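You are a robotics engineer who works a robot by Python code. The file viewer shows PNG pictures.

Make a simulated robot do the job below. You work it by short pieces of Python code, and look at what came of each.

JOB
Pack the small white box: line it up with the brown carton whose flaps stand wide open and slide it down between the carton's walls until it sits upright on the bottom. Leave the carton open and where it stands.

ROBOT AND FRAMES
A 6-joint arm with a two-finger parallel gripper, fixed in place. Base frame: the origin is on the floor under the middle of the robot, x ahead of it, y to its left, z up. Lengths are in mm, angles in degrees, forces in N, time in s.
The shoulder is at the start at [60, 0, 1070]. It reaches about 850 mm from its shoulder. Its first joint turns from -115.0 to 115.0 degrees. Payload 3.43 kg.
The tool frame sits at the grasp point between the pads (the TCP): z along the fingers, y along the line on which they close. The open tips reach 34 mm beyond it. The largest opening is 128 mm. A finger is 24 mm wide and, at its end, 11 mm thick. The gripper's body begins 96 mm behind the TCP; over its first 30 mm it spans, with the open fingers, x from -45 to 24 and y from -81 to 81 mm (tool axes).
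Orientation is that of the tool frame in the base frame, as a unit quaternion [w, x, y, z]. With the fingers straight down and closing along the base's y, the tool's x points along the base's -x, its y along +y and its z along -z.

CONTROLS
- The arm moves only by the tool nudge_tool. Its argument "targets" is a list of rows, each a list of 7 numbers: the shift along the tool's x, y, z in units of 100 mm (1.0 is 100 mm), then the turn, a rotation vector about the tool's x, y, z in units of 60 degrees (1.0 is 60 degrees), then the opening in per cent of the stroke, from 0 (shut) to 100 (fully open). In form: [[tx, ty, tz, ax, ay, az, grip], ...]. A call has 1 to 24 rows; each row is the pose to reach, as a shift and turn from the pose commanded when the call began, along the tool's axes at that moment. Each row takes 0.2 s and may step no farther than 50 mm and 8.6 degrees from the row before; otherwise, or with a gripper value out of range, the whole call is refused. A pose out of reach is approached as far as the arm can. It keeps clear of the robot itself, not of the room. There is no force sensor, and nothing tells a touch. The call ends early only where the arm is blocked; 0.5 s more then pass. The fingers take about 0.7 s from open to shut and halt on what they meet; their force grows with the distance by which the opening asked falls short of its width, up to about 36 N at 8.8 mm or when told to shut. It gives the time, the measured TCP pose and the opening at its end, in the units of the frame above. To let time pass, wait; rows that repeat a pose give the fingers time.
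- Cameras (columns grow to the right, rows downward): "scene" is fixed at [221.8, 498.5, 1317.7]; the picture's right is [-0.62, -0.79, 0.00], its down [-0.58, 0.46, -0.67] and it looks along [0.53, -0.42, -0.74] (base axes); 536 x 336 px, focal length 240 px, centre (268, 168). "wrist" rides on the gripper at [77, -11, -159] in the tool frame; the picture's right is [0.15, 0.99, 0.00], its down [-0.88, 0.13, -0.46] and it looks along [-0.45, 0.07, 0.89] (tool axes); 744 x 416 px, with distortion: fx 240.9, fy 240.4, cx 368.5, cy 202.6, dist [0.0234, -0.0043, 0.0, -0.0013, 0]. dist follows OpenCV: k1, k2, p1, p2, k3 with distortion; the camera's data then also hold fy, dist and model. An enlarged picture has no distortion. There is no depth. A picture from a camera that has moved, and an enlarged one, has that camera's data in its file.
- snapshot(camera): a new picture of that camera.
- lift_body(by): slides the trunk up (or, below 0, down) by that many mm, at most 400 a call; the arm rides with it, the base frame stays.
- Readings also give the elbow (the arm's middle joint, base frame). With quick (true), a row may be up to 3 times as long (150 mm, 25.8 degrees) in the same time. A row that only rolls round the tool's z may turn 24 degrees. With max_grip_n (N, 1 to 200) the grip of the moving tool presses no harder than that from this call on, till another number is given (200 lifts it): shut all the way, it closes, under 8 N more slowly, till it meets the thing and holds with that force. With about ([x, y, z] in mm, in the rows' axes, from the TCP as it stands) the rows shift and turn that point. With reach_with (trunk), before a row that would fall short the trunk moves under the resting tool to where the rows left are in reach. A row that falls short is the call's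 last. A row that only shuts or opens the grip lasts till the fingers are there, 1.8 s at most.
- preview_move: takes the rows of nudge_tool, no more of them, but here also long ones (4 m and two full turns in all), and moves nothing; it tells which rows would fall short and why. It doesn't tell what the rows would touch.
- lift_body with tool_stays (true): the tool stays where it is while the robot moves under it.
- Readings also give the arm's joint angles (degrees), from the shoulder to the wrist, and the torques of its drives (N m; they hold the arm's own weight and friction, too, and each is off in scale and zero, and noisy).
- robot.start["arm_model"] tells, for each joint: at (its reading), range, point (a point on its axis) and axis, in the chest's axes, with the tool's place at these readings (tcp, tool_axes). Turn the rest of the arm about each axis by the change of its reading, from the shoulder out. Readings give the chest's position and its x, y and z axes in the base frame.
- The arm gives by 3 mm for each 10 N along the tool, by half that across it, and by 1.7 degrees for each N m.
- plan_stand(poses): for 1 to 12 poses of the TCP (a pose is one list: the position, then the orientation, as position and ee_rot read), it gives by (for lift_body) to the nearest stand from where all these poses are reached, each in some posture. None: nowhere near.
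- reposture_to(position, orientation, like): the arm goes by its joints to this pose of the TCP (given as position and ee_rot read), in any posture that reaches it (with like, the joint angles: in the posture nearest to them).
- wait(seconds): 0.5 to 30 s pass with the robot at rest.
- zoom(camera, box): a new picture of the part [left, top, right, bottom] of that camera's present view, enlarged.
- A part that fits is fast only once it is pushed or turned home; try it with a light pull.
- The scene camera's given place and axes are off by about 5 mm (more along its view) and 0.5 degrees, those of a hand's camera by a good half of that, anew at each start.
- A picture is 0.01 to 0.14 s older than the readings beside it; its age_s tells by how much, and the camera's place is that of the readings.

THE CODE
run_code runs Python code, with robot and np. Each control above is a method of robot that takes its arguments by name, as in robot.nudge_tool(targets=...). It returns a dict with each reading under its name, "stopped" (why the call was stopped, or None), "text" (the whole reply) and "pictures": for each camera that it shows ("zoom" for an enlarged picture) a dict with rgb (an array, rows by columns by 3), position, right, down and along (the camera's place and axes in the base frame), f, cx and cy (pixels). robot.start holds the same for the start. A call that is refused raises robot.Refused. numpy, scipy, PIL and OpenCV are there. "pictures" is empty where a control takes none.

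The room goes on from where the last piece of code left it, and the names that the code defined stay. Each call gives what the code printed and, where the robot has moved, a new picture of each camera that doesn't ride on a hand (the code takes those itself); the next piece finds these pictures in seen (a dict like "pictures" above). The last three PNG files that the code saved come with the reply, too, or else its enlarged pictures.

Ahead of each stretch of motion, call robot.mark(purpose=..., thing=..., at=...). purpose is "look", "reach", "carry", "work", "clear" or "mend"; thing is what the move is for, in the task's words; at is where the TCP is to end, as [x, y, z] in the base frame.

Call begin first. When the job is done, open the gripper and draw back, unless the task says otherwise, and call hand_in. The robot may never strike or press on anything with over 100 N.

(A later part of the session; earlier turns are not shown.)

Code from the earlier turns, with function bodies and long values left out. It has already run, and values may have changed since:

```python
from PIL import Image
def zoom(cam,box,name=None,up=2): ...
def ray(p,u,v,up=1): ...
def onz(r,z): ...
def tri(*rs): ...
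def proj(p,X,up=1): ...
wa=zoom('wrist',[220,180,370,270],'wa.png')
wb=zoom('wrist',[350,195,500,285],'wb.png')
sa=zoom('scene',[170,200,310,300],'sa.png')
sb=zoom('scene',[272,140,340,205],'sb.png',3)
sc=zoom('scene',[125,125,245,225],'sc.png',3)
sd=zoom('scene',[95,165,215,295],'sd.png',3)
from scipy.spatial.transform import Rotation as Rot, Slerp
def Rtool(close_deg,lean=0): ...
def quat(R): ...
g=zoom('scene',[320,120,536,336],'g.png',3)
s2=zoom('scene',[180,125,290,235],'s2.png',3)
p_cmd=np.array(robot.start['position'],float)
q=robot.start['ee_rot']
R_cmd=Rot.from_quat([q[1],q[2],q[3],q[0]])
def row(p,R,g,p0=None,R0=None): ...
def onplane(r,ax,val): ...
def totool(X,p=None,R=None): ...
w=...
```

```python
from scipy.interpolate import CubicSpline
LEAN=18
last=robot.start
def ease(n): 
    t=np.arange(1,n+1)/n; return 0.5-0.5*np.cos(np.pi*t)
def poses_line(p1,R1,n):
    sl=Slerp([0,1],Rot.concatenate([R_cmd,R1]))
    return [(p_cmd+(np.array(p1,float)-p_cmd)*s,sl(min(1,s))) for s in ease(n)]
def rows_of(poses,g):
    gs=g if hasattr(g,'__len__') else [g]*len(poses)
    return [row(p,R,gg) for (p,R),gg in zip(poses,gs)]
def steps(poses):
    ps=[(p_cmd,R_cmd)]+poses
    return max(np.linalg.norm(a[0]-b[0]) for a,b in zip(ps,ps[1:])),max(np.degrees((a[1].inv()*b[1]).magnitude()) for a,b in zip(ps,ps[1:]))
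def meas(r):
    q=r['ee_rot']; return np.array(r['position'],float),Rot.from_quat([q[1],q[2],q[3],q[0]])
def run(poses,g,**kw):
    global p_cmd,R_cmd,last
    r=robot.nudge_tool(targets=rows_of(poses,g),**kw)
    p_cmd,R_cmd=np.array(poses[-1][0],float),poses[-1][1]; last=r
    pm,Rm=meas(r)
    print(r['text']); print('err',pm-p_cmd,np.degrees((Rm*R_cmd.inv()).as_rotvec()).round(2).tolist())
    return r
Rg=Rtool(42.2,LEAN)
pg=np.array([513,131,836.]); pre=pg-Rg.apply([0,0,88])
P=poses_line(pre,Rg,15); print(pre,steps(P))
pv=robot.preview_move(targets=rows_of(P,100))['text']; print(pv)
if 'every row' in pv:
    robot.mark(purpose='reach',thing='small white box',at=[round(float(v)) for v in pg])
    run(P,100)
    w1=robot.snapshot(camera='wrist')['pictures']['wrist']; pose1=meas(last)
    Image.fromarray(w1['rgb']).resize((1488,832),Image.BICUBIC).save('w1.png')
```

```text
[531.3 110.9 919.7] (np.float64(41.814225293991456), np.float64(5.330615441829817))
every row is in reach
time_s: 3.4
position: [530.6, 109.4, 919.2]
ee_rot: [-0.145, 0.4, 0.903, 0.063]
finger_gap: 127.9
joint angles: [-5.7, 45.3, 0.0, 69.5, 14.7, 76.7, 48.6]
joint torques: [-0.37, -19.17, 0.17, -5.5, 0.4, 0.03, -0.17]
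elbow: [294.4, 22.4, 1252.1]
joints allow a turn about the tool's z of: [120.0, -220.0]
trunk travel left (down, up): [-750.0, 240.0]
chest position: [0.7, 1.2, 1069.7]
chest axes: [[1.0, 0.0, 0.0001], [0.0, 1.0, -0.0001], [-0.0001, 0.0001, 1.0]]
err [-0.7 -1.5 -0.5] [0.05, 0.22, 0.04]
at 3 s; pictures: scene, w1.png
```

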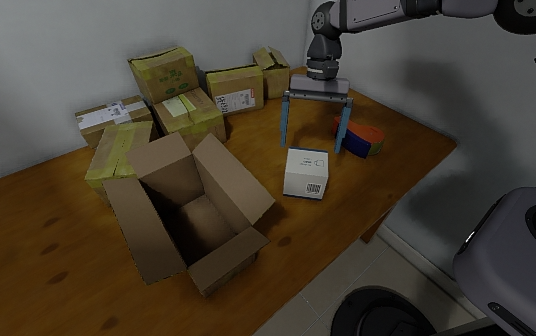

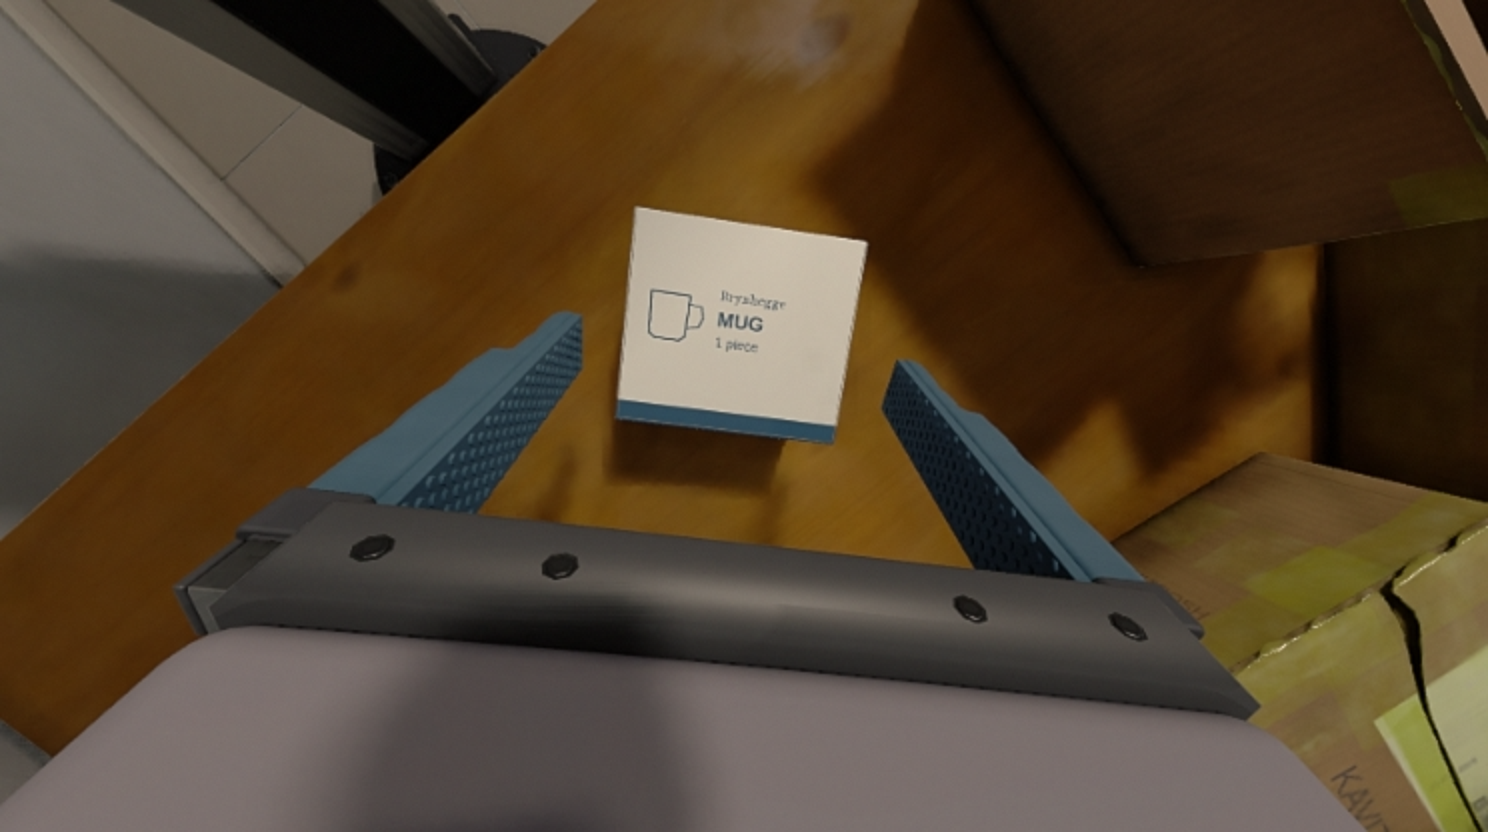

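```python
wc=zoom('wrist',[270,95,470,230],'wc.png',2)
se=zoom('scene',[270,85,360,165],'se.png',3)
wd=zoom('wrist',[380,0,744,200],'wd.png',2)
print(wc['position'],w1['position'])
```

```text
[ 506.5  118.3 1094.6] [ 506.5  118.3 1094.6]
at 3 s; pictures: wc.png, se.png, wd.png
```

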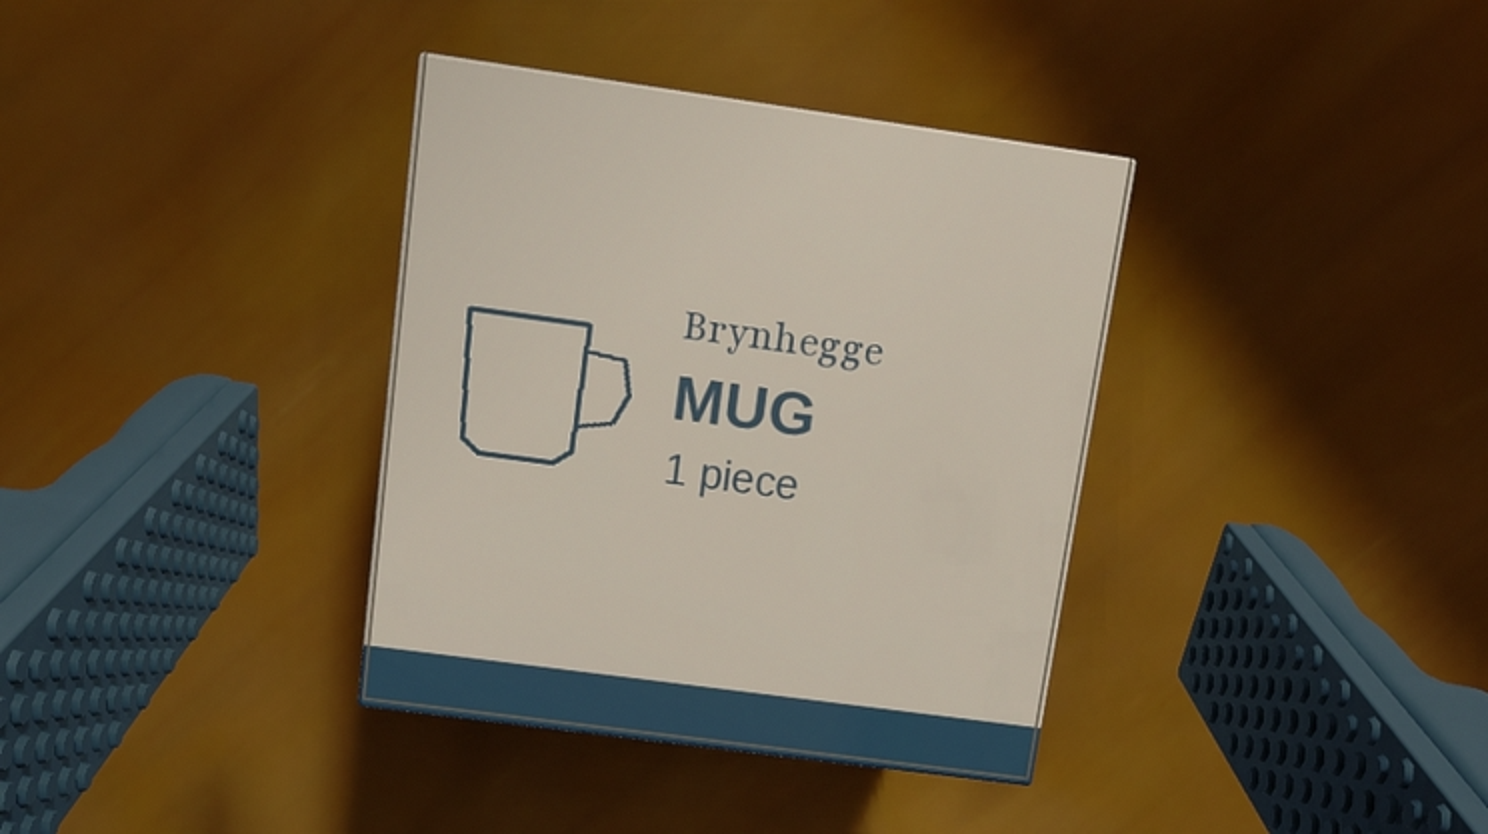

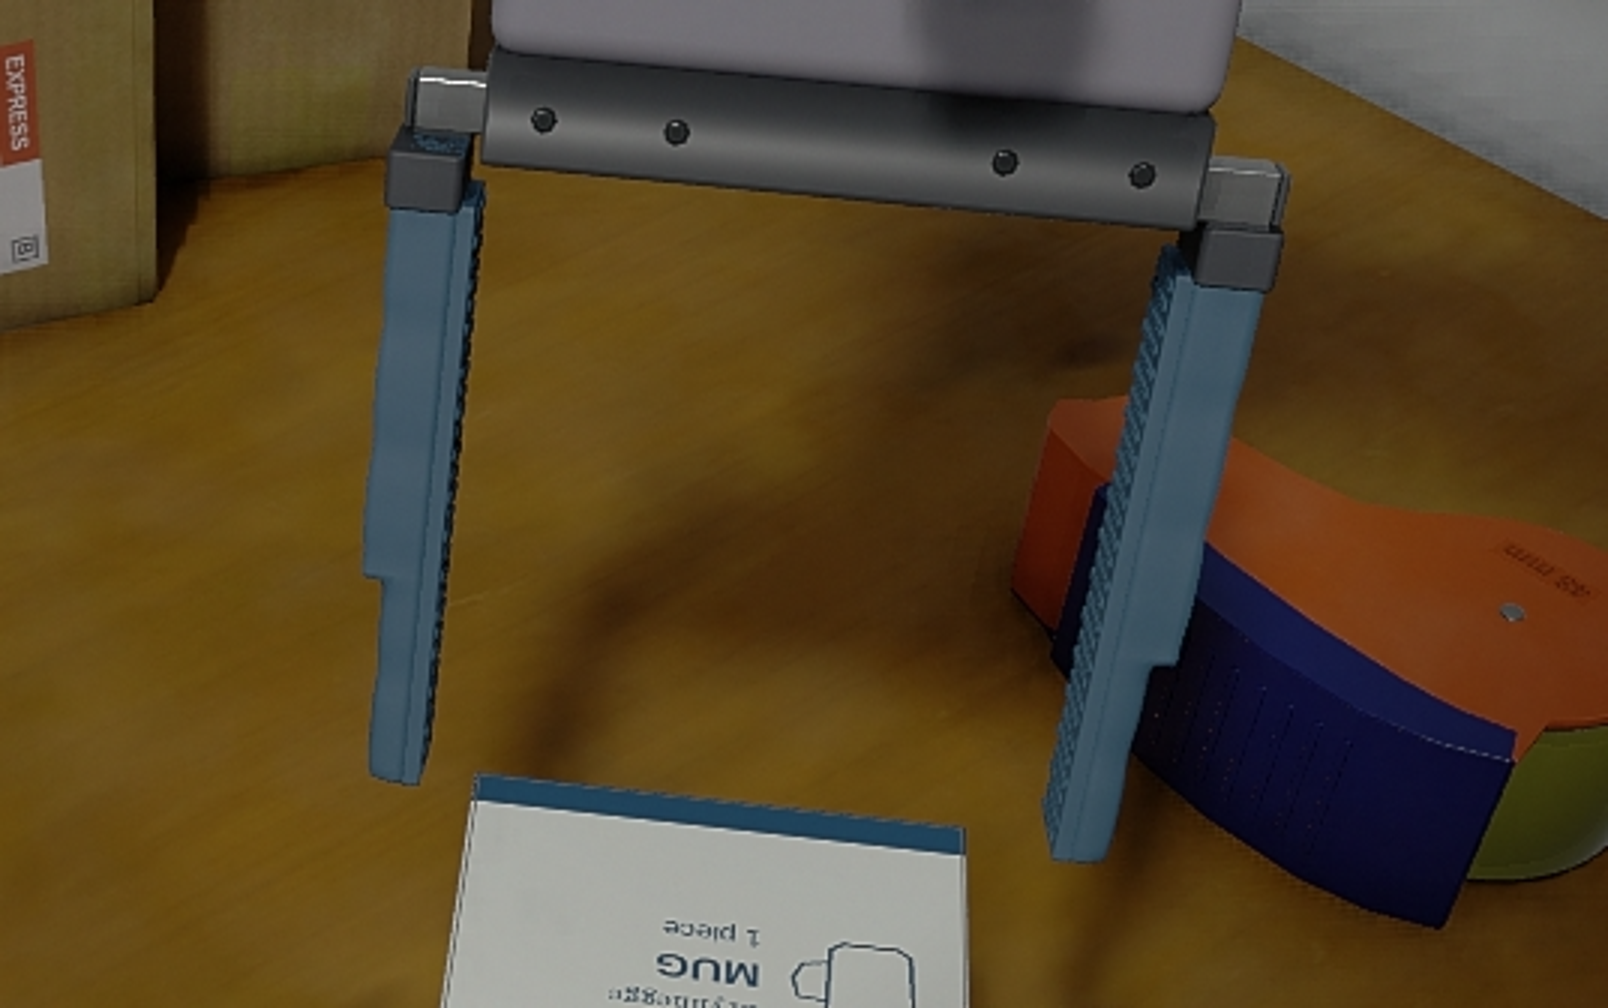

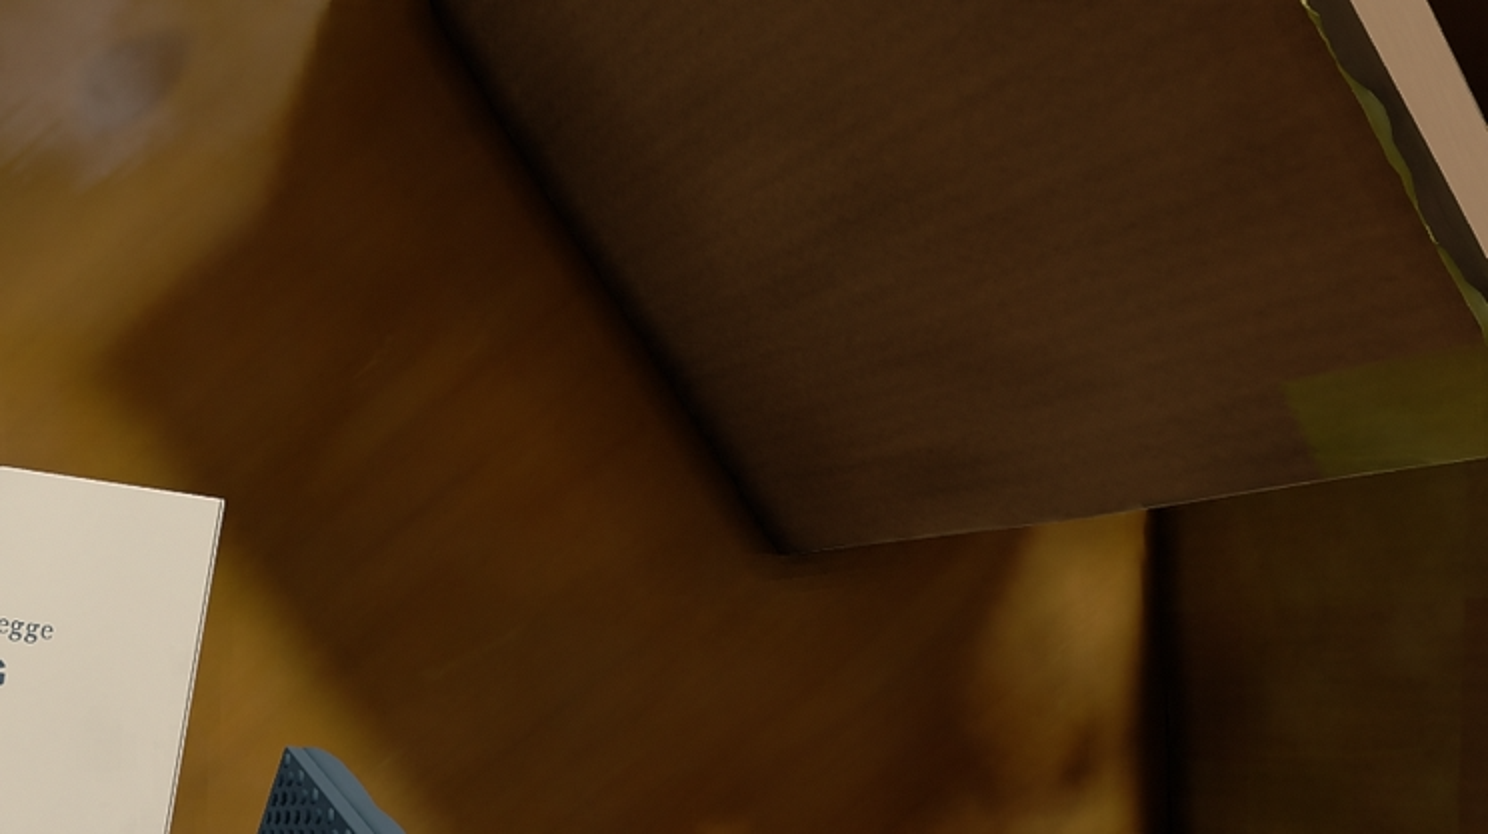

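```python
from scipy.optimize import least_squares
pose0=meas(robot.start); w0=w['pictures']['wrist']
# observations: (pic, kind, pose, up, u, v, name, sigma px(up))
OBS=[]
def ob(pic,kind,pose,up,items,sig=2.):
    for n,(u,v) in items.items(): OBS.append((pic,kind,pose,up,u,v,n,sig))
ob(sb,'s',None,3,{'bt0':(482,493),'bt1':(1148,576),'bt2':(1142,166),'bt3':(539,98),'bb0':(447,866),'bb1':(1040,943)},3)
ob(wc,'w',pose1,2,{'bt0':(1136,158),'bt1':(420,51),'bt2':(359,704),'bt3':(1031,785),'tipPy':(1228,523),'tipPy2':(1179,672),'tipMy':(257,384),'tipMy2':(257,552)},2.5)
ob(se,'s',pose1,3,{'tipPy':(419,785),'tipMy':(1053,860),'sc0':(543,120),'sc1':(676,132),'sc2':(1004,162),'sc3':(1141,175)},2.5)
ob(w1,'w',pose1,2,{'sc0':(1128,626),'sc1':(970,609),'sc2':(560,566),'sc3':(372,547)},2.5)
ob(wa,'w',pose0,2,{'bb0':(776,595),'knot':(1163,268)},5)
ob(sa,'s',None,2,{'knot':(835,280),'cbR':(640,410),'cbL':(303,661),'flR':(742,277),'rimNR':(617,176),'rimNL':(185,459)},3)
ob(wb,'w',pose0,2,{'cbR':(316,201),'cbL':(843,266),'flR':(453,540),'rimNR':(370,682),'rimNL':(1063,760)},5)
ob(sc,'s',None,3,{'rimFL':(335,544),'rimFR':(878,290),'floorFR':(1005,695)},4)
ob(wd,'w',pose1,2,{'cbFR':(785,555)},6)
names=dict(T=730,bx=518,by=127,byaw=42.2,L=112.5,W=101,H=108,ta=11,tz=34,sx=23,sz=-108,sy1=52,sy2=28,kx=418,ky=289,
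  cx=542,cy=447,cyaw=0,cL=246,cW=130,cz=910,fx=363,fy=381,fz=940,oL=252,oW=137,fl=3)
def pts(v,n,pose):
    if n[:2] in('bt','bb'):
        a=np.radians(v['byaw']);e1=np.array([np.cos(a),np.sin(a),0]);e2=np.array([-np.sin(a),np.cos(a),0])
        s1,s2=[(1,1),(-1,1),(-1,-1),(1,-1)][int(n[2])]
        return np.array([v['bx'],v['by'],v['T']+(v['H'] if n[1]=='t' else 0)])+e1*s1*v['L']/2+e2*s2*v['W']/2
    if n[:3]=='tip':
        return pose[0]+pose[1].apply([v['ta']*(-1 if n[-1]=='2' else 1),64.3*(1 if n[3]=='P' else -1),v['tz']])
    if n[:2]=='sc':
        return pose[0]+pose[1].apply([v['sx'],[v['sy1'],v['sy2'],-v['sy2'],-v['sy1']][int(n[2])],v['sz']])
    if n=='knot': return np.array([v['kx'],v['ky'],v['T']])
    if n=='flR': return np.array([v['fx'],v['fy'],v['fz']])
    a=np.radians(v['cyaw']);e1=np.array([np.cos(a),np.sin(a),0]);e2=np.array([-np.sin(a),np.cos(a),0]);c=np.array([v['cx'],v['cy'],0])
    if n[:3]=='rim': return c+e1*v['cL']/2*(1 if n[3]=='F' else -1)+e2*v['cW']/2*(1 if n[4]=='L' else -1)+[0,0,v['cz']]
    if n=='floorFR': return c+e1*v['cL']/2-e2*v['cW']/2+[0,0,v['T']+v['fl']]
    if n[:2]=='cb': return c+e1*v['oL']/2*(1 if n[2]=='F' else -1)+e2*v['oW']/2*(1 if n[-1]=='L' else -1)+[0,0,v['T']]
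def corr(pic,kind,pose,cs,cw):
    p=dict(pic)
    if kind=='s': dR=Rot.from_rotvec(np.radians(cs[3:])); dp=cs[:3]
    else: dR=Rot.from_rotvec(pose[1].apply(np.radians(cw[3:]))); dp=pose[1].apply(cw[:3])
    p['position']=np.array(pic['position'])+dp
    for k in('right','down','along'): p[k]=dR.apply(np.array(pic[k]))
    return p
def fit(verbose=True):
    keys=list(names)
    def res(x):
        v=dict(zip(keys,x[12:]));cs,cw=x[:6],x[6:12];r=[]
        for pic,kind,pose,up,u,vv,n,sig in OBS:
            r+=list((proj(corr(pic,kind,pose,cs,cw),pts(v,n,pose),up)-[u,vv])/sig)
        r+=list(cs[:3]/5)+list(cs[3:]/0.5)+list(cw[:3]/3)+list(cw[3:]/0.3)+[(v['tz']-33.5)/1,(v['fl']-4)/3]
        return np.array(r)
    s=least_squares(res,np.r_[np.zeros(12),[names[k] for k in keys]],loss='soft_l1')
    sd=np.sqrt(np.diag(np.linalg.pinv(s.jac.T@s.jac)))
    v=dict(zip(keys,s.x[12:]))
    if verbose:
        print('cs',s.x[:6].round(2).tolist(),'cw',s.x[6:12].round(2).tolist())
        print({k:(round(float(v[k]),1),round(float(e),1)) for k,e in zip(keys,sd[12:])})
        print([(o[6],o[1],s.fun[2*i:2*i+2].round(1).tolist()) for i,o in enumerate(OBS) if np.abs(s.fun[2*i:2*i+2]).max()>1.5])
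    return v,s.x[:6],s.x[6:12]
V,cs,cw=fit()
```

```text
Traceback (most recent call last):
  File "code10", line 2, in <module>
    pose0=meas(robot.start); w0=w['pictures']['wrist']
                                ~^^^^^^^^^^^^
IndexError: only integers, slices (`:`), ellipsis (`...`), numpy.newaxis (`None`) and integer or boolean arrays are valid indices
at 3 s; pictures: none, as the robot has not moved
```

```python
pose0=meas(robot.start)
OBS=[]
def ob(pic,kind,pose,up,items,sig=2.):
    for n,(u,v) in items.items(): OBS.append((pic,kind,pose,up,u,v,n,sig))
ob(sb,'s',None,3,{'bt0':(482,493),'bt1':(1148,576),'bt2':(1142,166),'bt3':(539,98),'bb0':(447,866),'bb1':(1040,943)},3)
ob(wc,'w',pose1,2,{'bt0':(1136,158),'bt1':(420,51),'bt2':(359,704),'bt3':(1031,785),'tipPy':(1228,523),'tipPy2':(1179,672),'tipMy':(257,384),'tipMy2':(257,552)},2.5)
ob(se,'s',pose1,3,{'tipPy':(419,785),'tipMy':(1053,860),'sc0':(543,120),'sc1':(676,132),'sc2':(1004,162),'sc3':(1141,175)},2.5)
ob(w1,'w',pose1,2,{'sc0':(1128,626),'sc1':(970,609),'sc2':(560,566),'sc3':(372,547)},2.5)
ob(wa,'w',pose0,2,{'bb0':(776,595),'knot':(1163,268)},5)
ob(sa,'s',None,2,{'knot':(835,280),'cbNR':(640,410),'cbNL':(303,661),'flR':(742,277),'rimNR':(617,176),'rimNL':(185,459)},3)
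ob(wb,'w',pose0,2,{'cbNR':(316,201),'cbNL':(843,266),'flR':(453,540),'rimNR':(370,682),'rimNL':(1063,760)},5)
ob(sc,'s',None,3,{'rimFL':(335,544),'rimFR':(878,290),'floorFR':(1005,695)},4)
ob(wd,'w',pose1,2,{'cbFR':(785,555)},6)
names=dict(T=730,bx=518,by=127,byaw=42.2,L=112.5,W=101,H=108,ta=11,tz=34,sx=23,sz=-108,sy1=52,sy2=28,kx=418,ky=289,
  cx=542,cy=447,cyaw=0,cL=246,cW=130,cz=910,fx=363,fy=381,fz=940,oL=252,oW=137,fl=3)
def pts(v,n,pose):
    if n[:2] in('bt','bb'):
        a=np.radians(v['byaw']);e1=np.array([np.cos(a),np.sin(a),0]);e2=np.array([-np.sin(a),np.cos(a),0])
        s1,s2=[(1,1),(-1,1),(-1,-1),(1,-1)][int(n[2])]
        return np.array([v['bx'],v['by'],v['T']+(v['H'] if n[1]=='t' else 0)])+e1*s1*v['L']/2+e2*s2*v['W']/2
    if n[:3]=='tip':
        return pose[0]+pose[1].apply([v['ta']*(-1 if n[-1]=='2' else 1),64.3*(1 if n[3]=='P' else -1),v['tz']])
    if n[:2]=='sc':
        return pose[0]+pose[1].apply([v['sx'],[v['sy1'],v['sy2'],-v['sy2'],-v['sy1']][int(n[2])],v['sz']])
    if n=='knot': return np.array([v['kx'],v['ky'],v['T']])
    if n=='flR': return np.array([v['fx'],v['fy'],v['fz']])
    a=np.radians(v['cyaw']);e1=np.array([np.cos(a),np.sin(a),0]);e2=np.array([-np.sin(a),np.cos(a),0]);c=np.array([v['cx'],v['cy'],0])
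    if n[:3]=='rim': return c+e1*v['cL']/2*(1 if n[3]=='F' else -1)+e2*v['cW']/2*(1 if n[4]=='L' else -1)+[0,0,v['cz']]
    if n=='floorFR': return c+e1*v['cL']/2-e2*v['cW']/2+[0,0,v['T']+v['fl']]
    if n[:2]=='cb': return c+e1*v['oL']/2*(1 if n[2]=='F' else -1)+e2*v['oW']/2*(1 if n[-1]=='L' else -1)+[0,0,v['T']]
def corr(pic,kind,pose,cs,cw):
    p=dict(pic)
    if kind=='s': dR=Rot.from_rotvec(np.radians(cs[3:])); dp=cs[:3]
    else: dR=Rot.from_rotvec(pose[1].apply(np.radians(cw[3:]))); dp=pose[1].apply(cw[:3])
    p['position']=np.array(pic['position'])+dp
    for k in('right','down','along'): p[k]=dR.apply(np.array(pic[k]))
    return p
def fit(verbose=True):
    keys=list(names)
    def res(x):
        v=dict(zip(keys,x[12:]));cs,cw=x[:6],x[6:12];r=[]
        for pic,kind,pose,up,u,vv,n,sig in OBS:
            r+=list((proj(corr(pic,kind,pose,cs,cw),pts(v,n,pose),up)-[u,vv])/sig)
        r+=list(cs[:3]/5)+list(cs[3:]/0.5)+list(cw[:3]/3)+list(cw[3:]/0.3)+[(v['tz']-33.5)/1,(v['fl']-4)/3]
        return np.array(r)
    s=least_squares(res,np.r_[np.zeros(12),[names[k] for k in keys]],loss='soft_l1')
    sd=np.sqrt(np.diag(np.linalg.pinv(s.jac.T@s.jac)))
    v=dict(zip(keys,s.x[12:]))
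    if verbose:
        print('cs',s.x[:6].round(2).tolist(),'cw',s.x[6:12].round(2).tolist())
        print({k:(round(float(v[k]),1),round(float(e),1)) for k,e in zip(keys,sd[12:])})
        print([(o[6],o[1],s.fun[2*i:2*i+2].round(1).tolist()) for i,o in enumerate(OBS) if np.abs(s.fun[2*i:2*i+2]).max()>1.5])
    return v,s.x[:6],s.x[6:12]
V,cs,cw=fit()
```

```text
cs [3.27, -4.58, -4.23, -0.73, -0.24, 0.02] cw [-0.39, -0.47, 6.45, -0.2, -0.21, -0.08]
{'T': (749.7, 1.4), 'bx': (514.7, 0.4), 'by': (126.6, 0.4), 'byaw': (42.7, 0.2), 'L': (109.4, 0.4), 'W': (99.4, 0.4), 'H': (103.7, 0.9), 'ta': (11.7, 0.2), 'tz': (33.4, 1.0), 'sx': (23.5, 0.7), 'sz': (-104.7, 1.1), 'sy1': (53.1, 0.3), 'sy2': (29.1, 0.3), 'kx': (411.5, 1.2), 'ky': (289.2, 1.0), 'cx': (540.5, 1.5), 'cy': (440.0, 0.9), 'cyaw': (-0.1, 0.2), 'cL': (243.6, 1.5), 'cW': (127.2, 0.9), 'cz': (914.3, 1.7), 'fx': (361.5, 1.6), 'fy': (377.6, 0.8), 'fz': (945.0, 2.4), 'oL': (245.0, 2.5), 'oW': (131.3, 1.2), 'fl': (4.6, 2.0)}
[]
at 3 s; pictures: none, as the robot has not moved
```

```python
_pts=pts
def mk(hg):
    def f(v,n,pose):
        if n[:3]=='tip': return pose[0]+pose[1].apply([v['ta']*(-1 if n[-1]=='2' else 1),hg*(1 if n[3]=='P' else -1),v['tz']])
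        return _pts(v,n,pose)
    return f
for hg in (63.5,65,66):
    pts=mk(hg); print(hg); fit()
pts=mk(64.6); V,cs,cw=fit(False); print(V['T']+V['H'],V['bx'],V['by'],V['byaw'],V['L'],V['W'],V['cx'],V['cy'],V['cz'])
```

```text
63.5
cs [4.29, -5.27, -6.88, -0.74, -0.24, -0.02] cw [-1.14, -0.3, 8.45, -0.18, -0.22, -0.03]
{'T': (748.6, 1.7), 'bx': (514.8, 0.4), 'by': (126.5, 0.4), 'byaw': (42.7, 0.2), 'L': (109.1, 0.5), 'W': (99.1, 0.5), 'H': (103.4, 1.0), 'ta': (11.6, 0.2), 'tz': (33.5, 1.0), 'sx': (22.9, 0.8), 'sz': (-102.9, 1.3), 'sy1': (52.9, 0.4), 'sy2': (29.0, 0.3), 'kx': (411.9, 1.3), 'ky': (288.9, 1.1), 'cx': (540.5, 1.7), 'cy': (439.2, 1.0), 'cyaw': (-0.2, 0.2), 'cL': (242.9, 1.6), 'cW': (126.8, 1.0), 'cz': (913.0, 1.9), 'fx': (361.9, 1.6), 'fy': (377.3, 0.9), 'fz': (943.8, 2.5), 'oL': (244.0, 2.8), 'oW': (131.0, 1.2), 'fl': (4.9, 2.1)}
[('tipPy', 's', [1.8, -2.4]), ('tipMy', 's', [-1.7, -3.5])]
65
cs [2.14, -3.53, -1.29, -0.7, -0.21, 0.06] cw [0.05, -0.72, 4.51, -0.23, -0.15, -0.16]
{'T': (750.2, 1.4), 'bx': (514.7, 0.4), 'by': (126.7, 0.4), 'byaw': (42.8, 0.2), 'L': (109.8, 0.4), 'W': (99.8, 0.4), 'H': (104.2, 0.9), 'ta': (11.7, 0.2), 'tz': (33.0, 1.1), 'sx': (23.6, 0.7), 'sz': (-106.2, 1.2), 'sy1': (53.4, 0.3), 'sy2': (29.3, 0.2), 'kx': (411.0, 1.2), 'ky': (289.6, 1.0), 'cx': (540.8, 1.3), 'cy': (441.1, 0.8), 'cyaw': (-0.1, 0.2), 'cL': (244.4, 1.4), 'cW': (127.8, 0.9), 'cz': (915.0, 1.6), 'fx': (361.2, 1.5), 'fy': (378.2, 0.8), 'fz': (945.8, 2.3), 'oL': (246.5, 2.2), 'oW': (131.7, 1.3), 'fl': (4.2, 1.9)}
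[]
66
cs [0.93, -1.9, 2.46, -0.69, -0.17, 0.06] cw [0.68, -1.06, 1.94, -0.29, -0.08, -0.25]
{'T': (751.0, 1.6), 'bx': (514.6, 0.4), 'by': (126.8, 0.4), 'byaw': (42.8, 0.2), 'L': (110.4, 0.4), 'W': (100.3, 0.5), 'H': (104.7, 0.9), 'ta': (11.8, 0.3), 'tz': (32.6, 1.4), 'sx': (23.9, 0.7), 'sz': (-108.2, 1.5), 'sy1': (53.9, 0.4), 'sy2': (29.5, 0.3), 'kx': (410.5, 1.2), 'ky': (290.2, 1.1), 'cx': (541.2, 1.4), 'cy': (442.5, 0.8), 'cyaw': (0.0, 0.2), 'cL': (245.4, 1.4), 'cW': (128.6, 0.9), 'cz': (916.1, 1.8), 'fx': (361.0, 1.6), 'fy': (378.9, 0.8), 'fz': (946.7, 2.5), 'oL': (248.2, 2.2), 'oW': (132.2, 1.4), 'fl': (3.9, 1.9)}
[('tipMy2', 'w', [-1.5, -1.4]), ('tipPy', 's', [-1.9, 0.9])]
853.8529797662251 514.6941459592122 126.68816198967342 42.72823312928418 109.5346509502461 99.51815992510407 540.6240269089737 440.45839194222265 914.6083093724071
at 3 s; pictures: none, as the robot has not moved
```

```python
pts=mk(65.0); V,cs,cw=fit(False)
Rg=Rtool(V['byaw'],LEAN)
a=np.radians(V['byaw']+90)
pg=np.array([V['bx']+6*np.cos(a),V['by']+6*np.sin(a),V['T']+V['H']-10])
off=pose1[0]-p_cmd
P=poses_line(pg-off,Rg,6); print(pg,steps(P))
robot.mark(purpose='reach',thing='small white box',at=[round(float(v)) for v in pg])
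run(P+[P[-1],P[-1]],[100]*7+[0])
pose2=meas(last)
w2=robot.snapshot(camera='wrist')['pictures']['wrist']
Image.fromarray(w2['rgb']).resize((1488,832),Image.BICUBIC).save('w2.png')
sf=zoom('scene',[262,115,352,205],'sf.png',3)
```

```text
[510.6 131.1 844.4] (np.float64(20.10807426112754), np.float64(0.13998458098350847))
time_s: 5.9
position: [510.7, 131.1, 845.2]
ee_rot: [-0.144, 0.395, 0.905, 0.063]
finger_gap: 0.0
joint angles: [-8.4, 48.9, 0.0, 78.3, 16.5, 64.2, 46.8]
joint torques: [0.13, -18.38, -0.04, -5.46, 0.37, 0.15, -0.13]
elbow: [302.9, 32.5, 1237.0]
joints allow a turn about the tool's z of: [120.0, -220.0]
trunk travel left (down, up): [-750.0, 240.0]
chest position: [0.8, 1.1, 1069.7]
chest axes: [[1.0, 0.0, 0.0], [0.0, 1.0, 0.0], [0.0, 0.0, 1.0]]
err [-0.6 -1.5  0.3] [0.08, 0.05, 0.08]
at 6 s; pictures: scene, w2.png, sf.png
```

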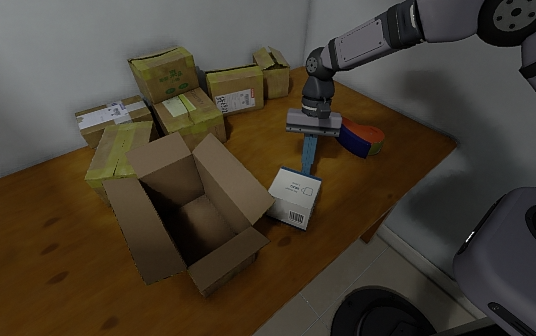

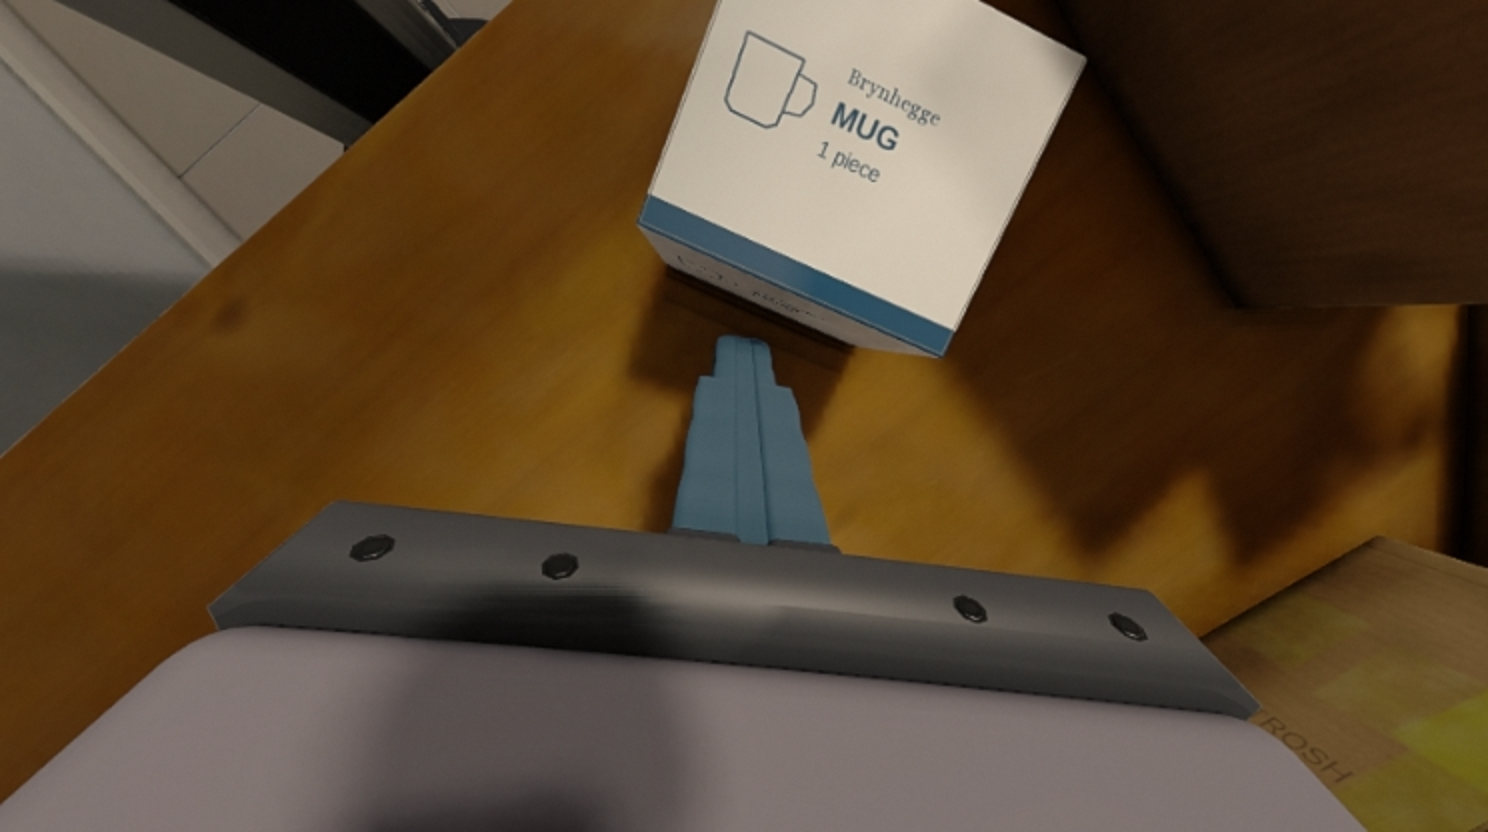

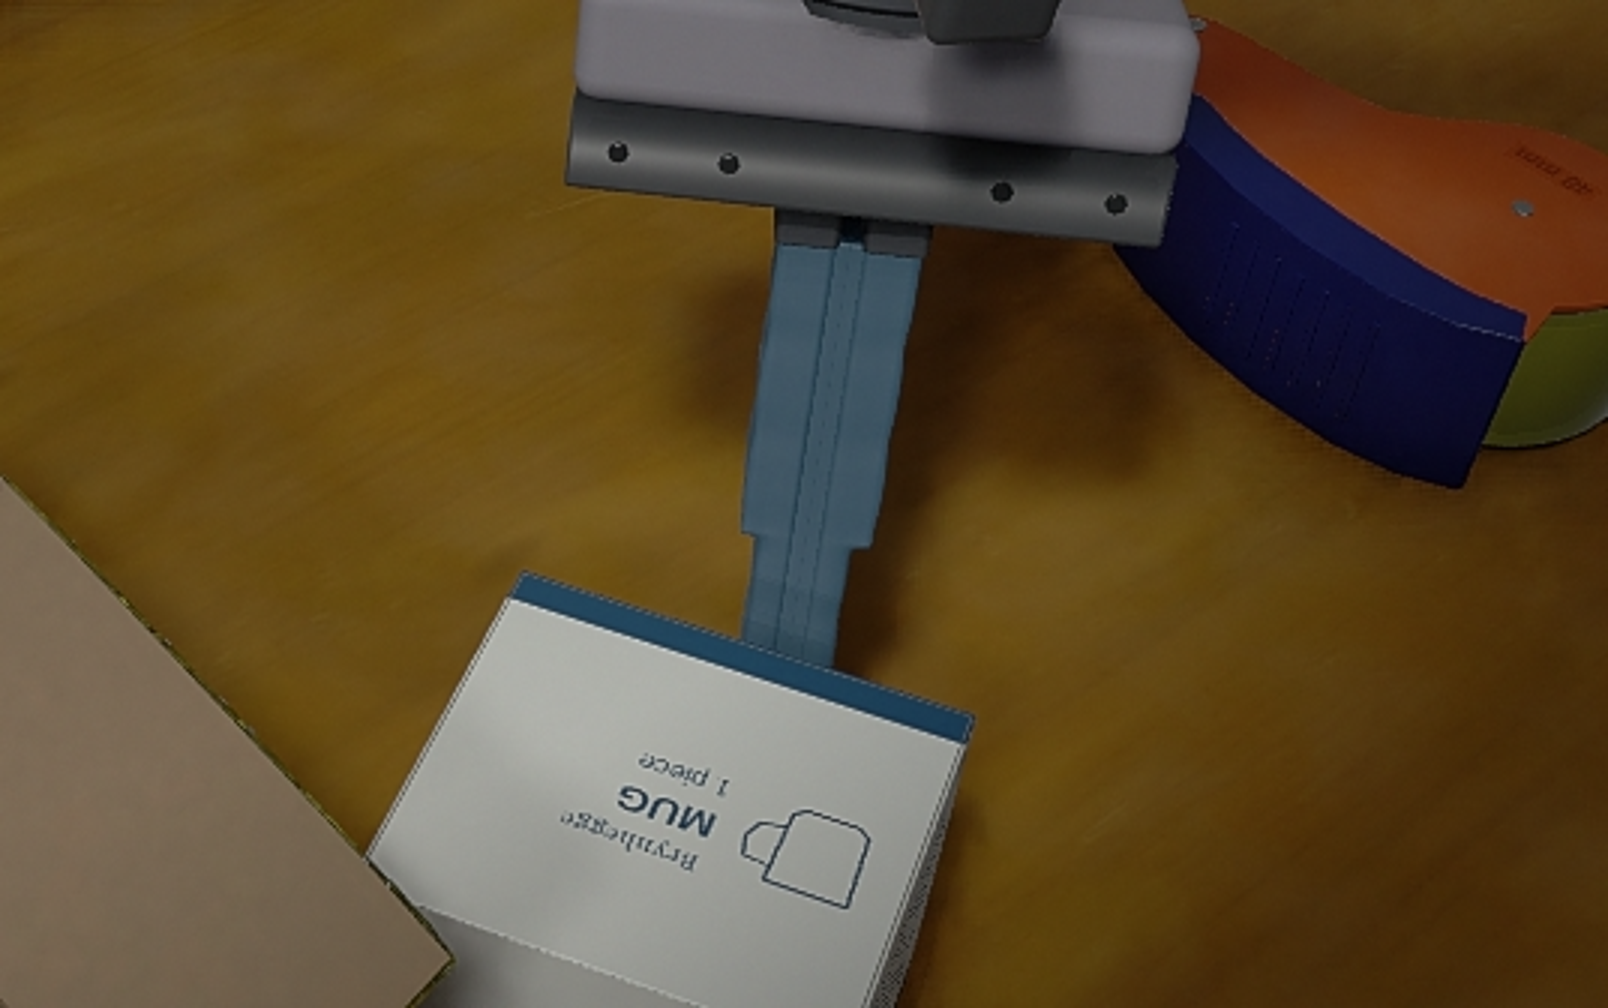

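```python
print(last['stopped'])
we=zoom('wrist',[300,0,560,190],'we.png',2)
sg=zoom('scene',[255,160,335,235],'sg.png',3)
s_now=robot.snapshot(camera='scene')['pictures']['scene']
d=np.abs(s_now['rgb'].astype(int)-robot.start['pictures']['scene']['rgb'].astype(int)).max(2)
Image.fromarray(np.clip(d*4,0,255).astype(np.uint8)).resize((1072,672)).save('d.png')
```

```text
None
at 6 s; pictures: we.png, sg.png, d.png
```

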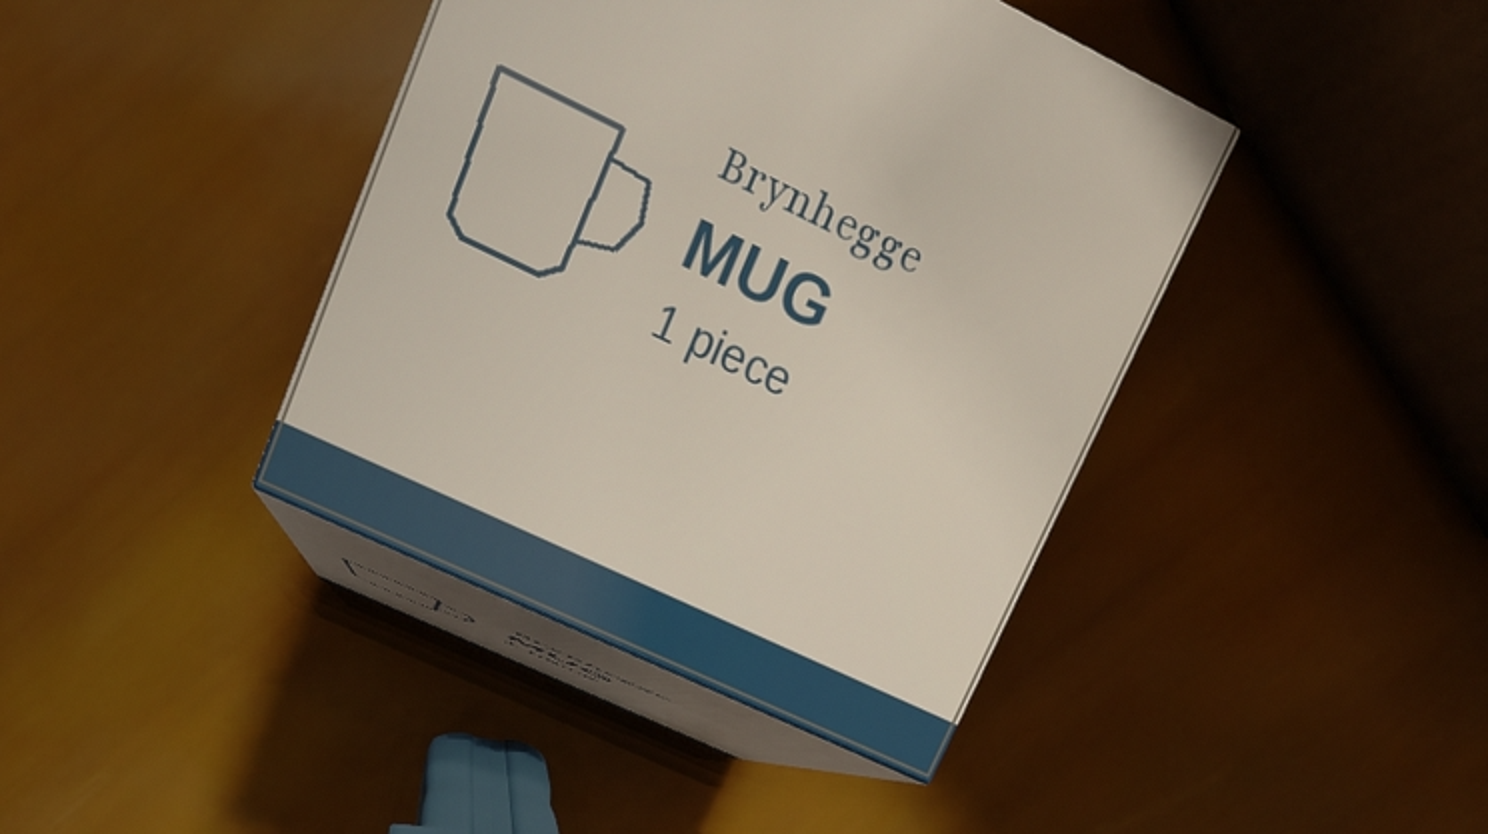

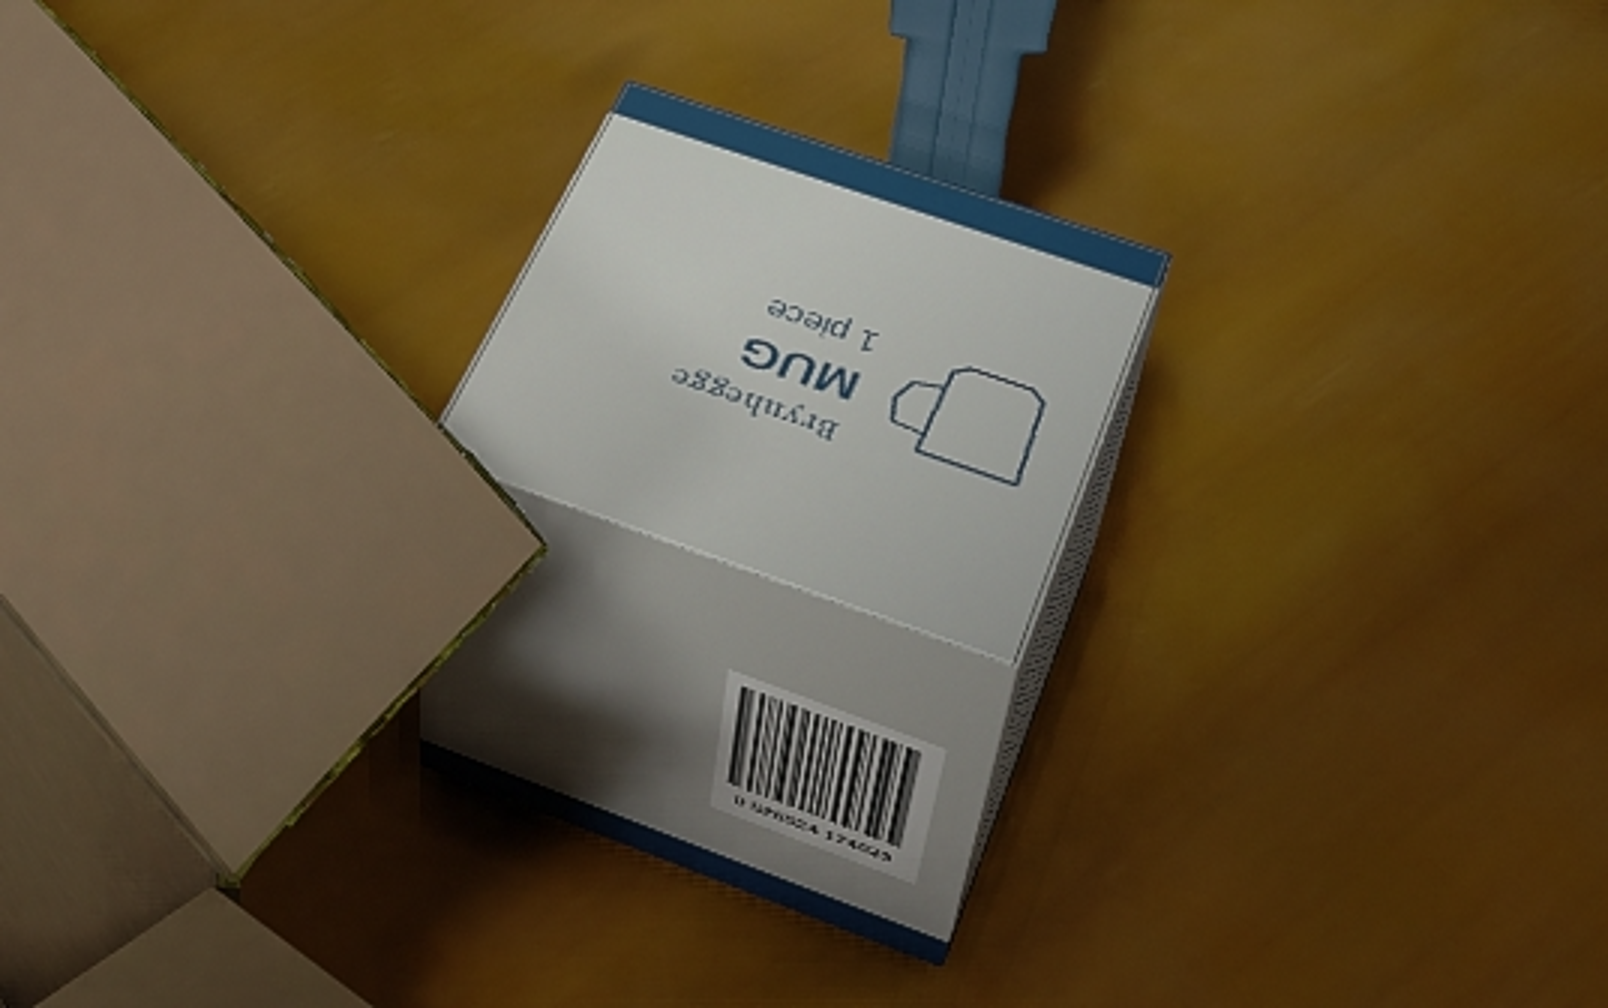

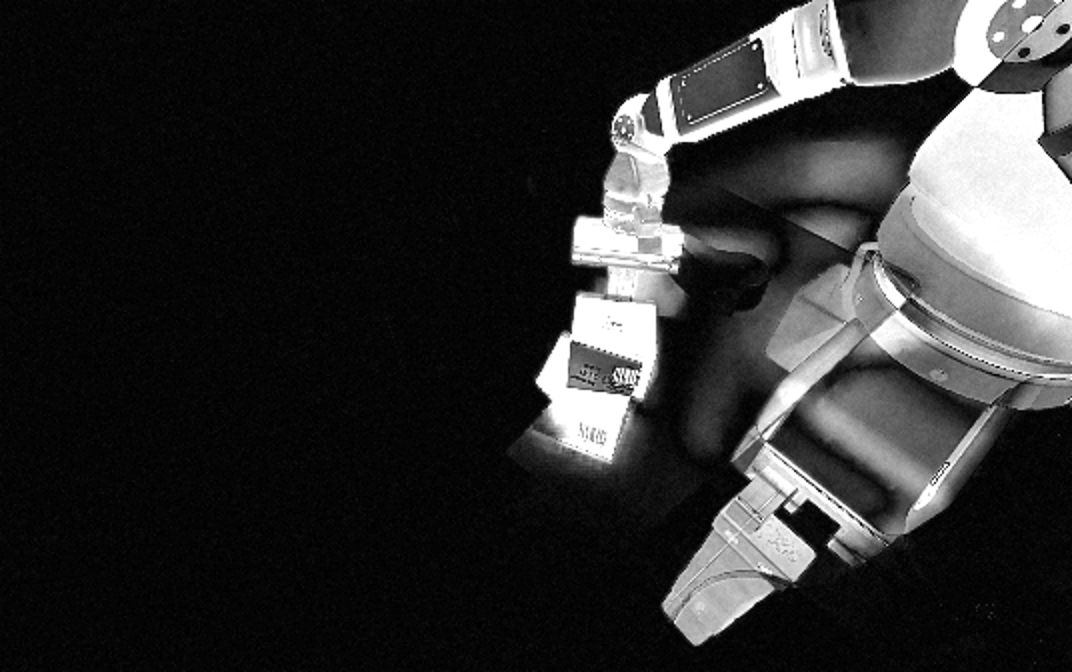

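```python
ob(we,'w',pose2,2,{'nt0':(1241,130),'nt2':(252,486),'nt3':(930,785)},3)
ob(sg,'s',None,3,{'nt1':(1016,666),'nt2':(1172,256),'nt3':(627,81),'nb1':(943,966)},3)
ob(sf,'s',pose2,3,{'sc0':(618,152),'sc1':(729,163),'sc2':(1002,192),'sc3':(1116,204)},2.5)
names.update(V); names.update(nx=470,ny=205,nyaw=30)
_p2=mk(65.0)
def pts(v,n,pose):
    if n[:2] in('nt','nb'):
        vv=dict(v,bx=v['nx'],by=v['ny'],byaw=v['nyaw']); return _p2(vv,'b'+n[1:],pose)
    return _p2(v,n,pose)
V,cs,cw=fit()
N=[pts(V,'nt%d'%i,None) for i in range(4)]; print(N)
print('box corners in tool frame',[totool(n,*pose2) for n in N])
S=lambda p:corr(p,'s',None,cs,cw)
x0=V['cx']-V['cL']/2
print('right flap',onplane(ray(S(s2),1176,692,3),0,x0),'left flap',onplane(ray(S(sd),735,932,3),0,x0))
```

```text
cs [1.42, -4.95, -1.43, -0.68, -0.19, 0.2] cw [-0.18, -0.58, 4.75, -0.19, -0.09, -0.14]
{'T': (750.6, 1.3), 'bx': (514.4, 0.3), 'by': (126.8, 0.4), 'byaw': (42.8, 0.2), 'L': (109.5, 0.4), 'W': (99.3, 0.4), 'H': (104.1, 0.9), 'ta': (11.7, 0.2), 'tz': (33.2, 1.0), 'sx': (23.6, 0.6), 'sz': (-105.9, 1.1), 'sy1': (53.4, 0.3), 'sy2': (29.2, 0.2), 'kx': (410.4, 1.2), 'ky': (289.2, 1.0), 'cx': (539.8, 1.3), 'cy': (440.7, 0.7), 'cyaw': (0.1, 0.2), 'cL': (244.1, 1.4), 'cW': (127.5, 0.9), 'cz': (915.2, 1.6), 'fx': (360.1, 1.5), 'fy': (377.6, 0.7), 'fz': (946.7, 2.3), 'oL': (246.3, 2.3), 'oW': (131.6, 1.2), 'fl': (4.1, 2.0), 'nx': (469.5, 0.4), 'ny': (211.7, 0.4), 'nyaw': (28.1, 0.2)}
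[]
[array([494.4, 281.3, 854.7]), array([397.8, 229.7, 854.7]), array([444.6, 142.1, 854.7]), array([541.2, 193.7, 854.7])]
box corners in tool frame [array([118.2,  90.2,  28.6]), array([144.7, -15.8,  37.2]), array([ 53.3, -41. ,   7.4]), array([26.9, 64.9, -1.2])]
right flap [417.7 320.2 946.9] left flap [417.7 561.  946.5]
at 6 s; pictures: none, as the robot has not moved
```

```python
Rg=Rtool(V['nyaw'],LEAN); a=np.radians(V['nyaw']+90)
pg=np.array([V['nx']+6*np.cos(a),V['ny']+6*np.sin(a),V['T']+V['H']-10])
off=pose2[0]-p_cmd; tgt=pg-off
sl=Slerp([0,1],Rot.concatenate([R_cmd,Rg]))
sr=list(ease(4))+[1]*7; st=[0]*4+list(ease(7))
P=[(p_cmd+(tgt-p_cmd)*b,sl(min(1,a_))) for a_,b in zip(sr,st)]
e1=np.array([np.cos(np.radians(V['nyaw'])),np.sin(np.radians(V['nyaw'])),0])
print(pg,steps(P),[round(float((p+off-[V['nx'],V['ny'],0])@e1),1) for p,_ in P])
print(robot.preview_move(targets=rows_of(P,100))['text'])
robot.mark(purpose='mend',thing='small white box',at=[round(float(v)) for v in pg])
run(P,100)
pose3=meas(last)
w3=robot.snapshot(camera='wrist')['pictures']['wrist']
Image.fromarray(w3['rgb']).resize((1488,832),Image.BICUBIC).save('w3.png')
sh=zoom('scene',[245,125,345,235],'sh.png',3)
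```

```text
[466.7 217.  844.7] (np.float64(21.478671306455233), np.float64(5.169449465153254)) [-1.7, -1.7, -1.7, -1.7, -1.6, -1.4, -1.0, -0.7, -0.3, -0.1, 0.0]
every row is in reach
time_s: 8.5
position: [467.3, 217.8, 846.2]
ee_rot: [-0.134, 0.51, 0.846, 0.08]
finger_gap: 127.6
joint angles: [-18.7, 41.8, 0.0, 91.8, 22.9, 51.7, 65.6]
joint torques: [0.69, -17.49, 0.16, -4.93, 0.43, 0.03, -0.21]
elbow: [273.5, 71.1, 1266.6]
joints allow a turn about the tool's z of: [100.0, -230.0]
trunk travel left (down, up): [-750.0, 240.0]
chest position: [0.8, 1.1, 1069.7]
chest axes: [[1.0, 0.0, 0.0], [0.0, 1.0, 0.0], [0.0, 0.0, 1.0]]
err [ 0.1 -0.7  1.8] [-0.07, 0.05, -0.29]
at 9 s; pictures: scene, w3.png, sh.png
```

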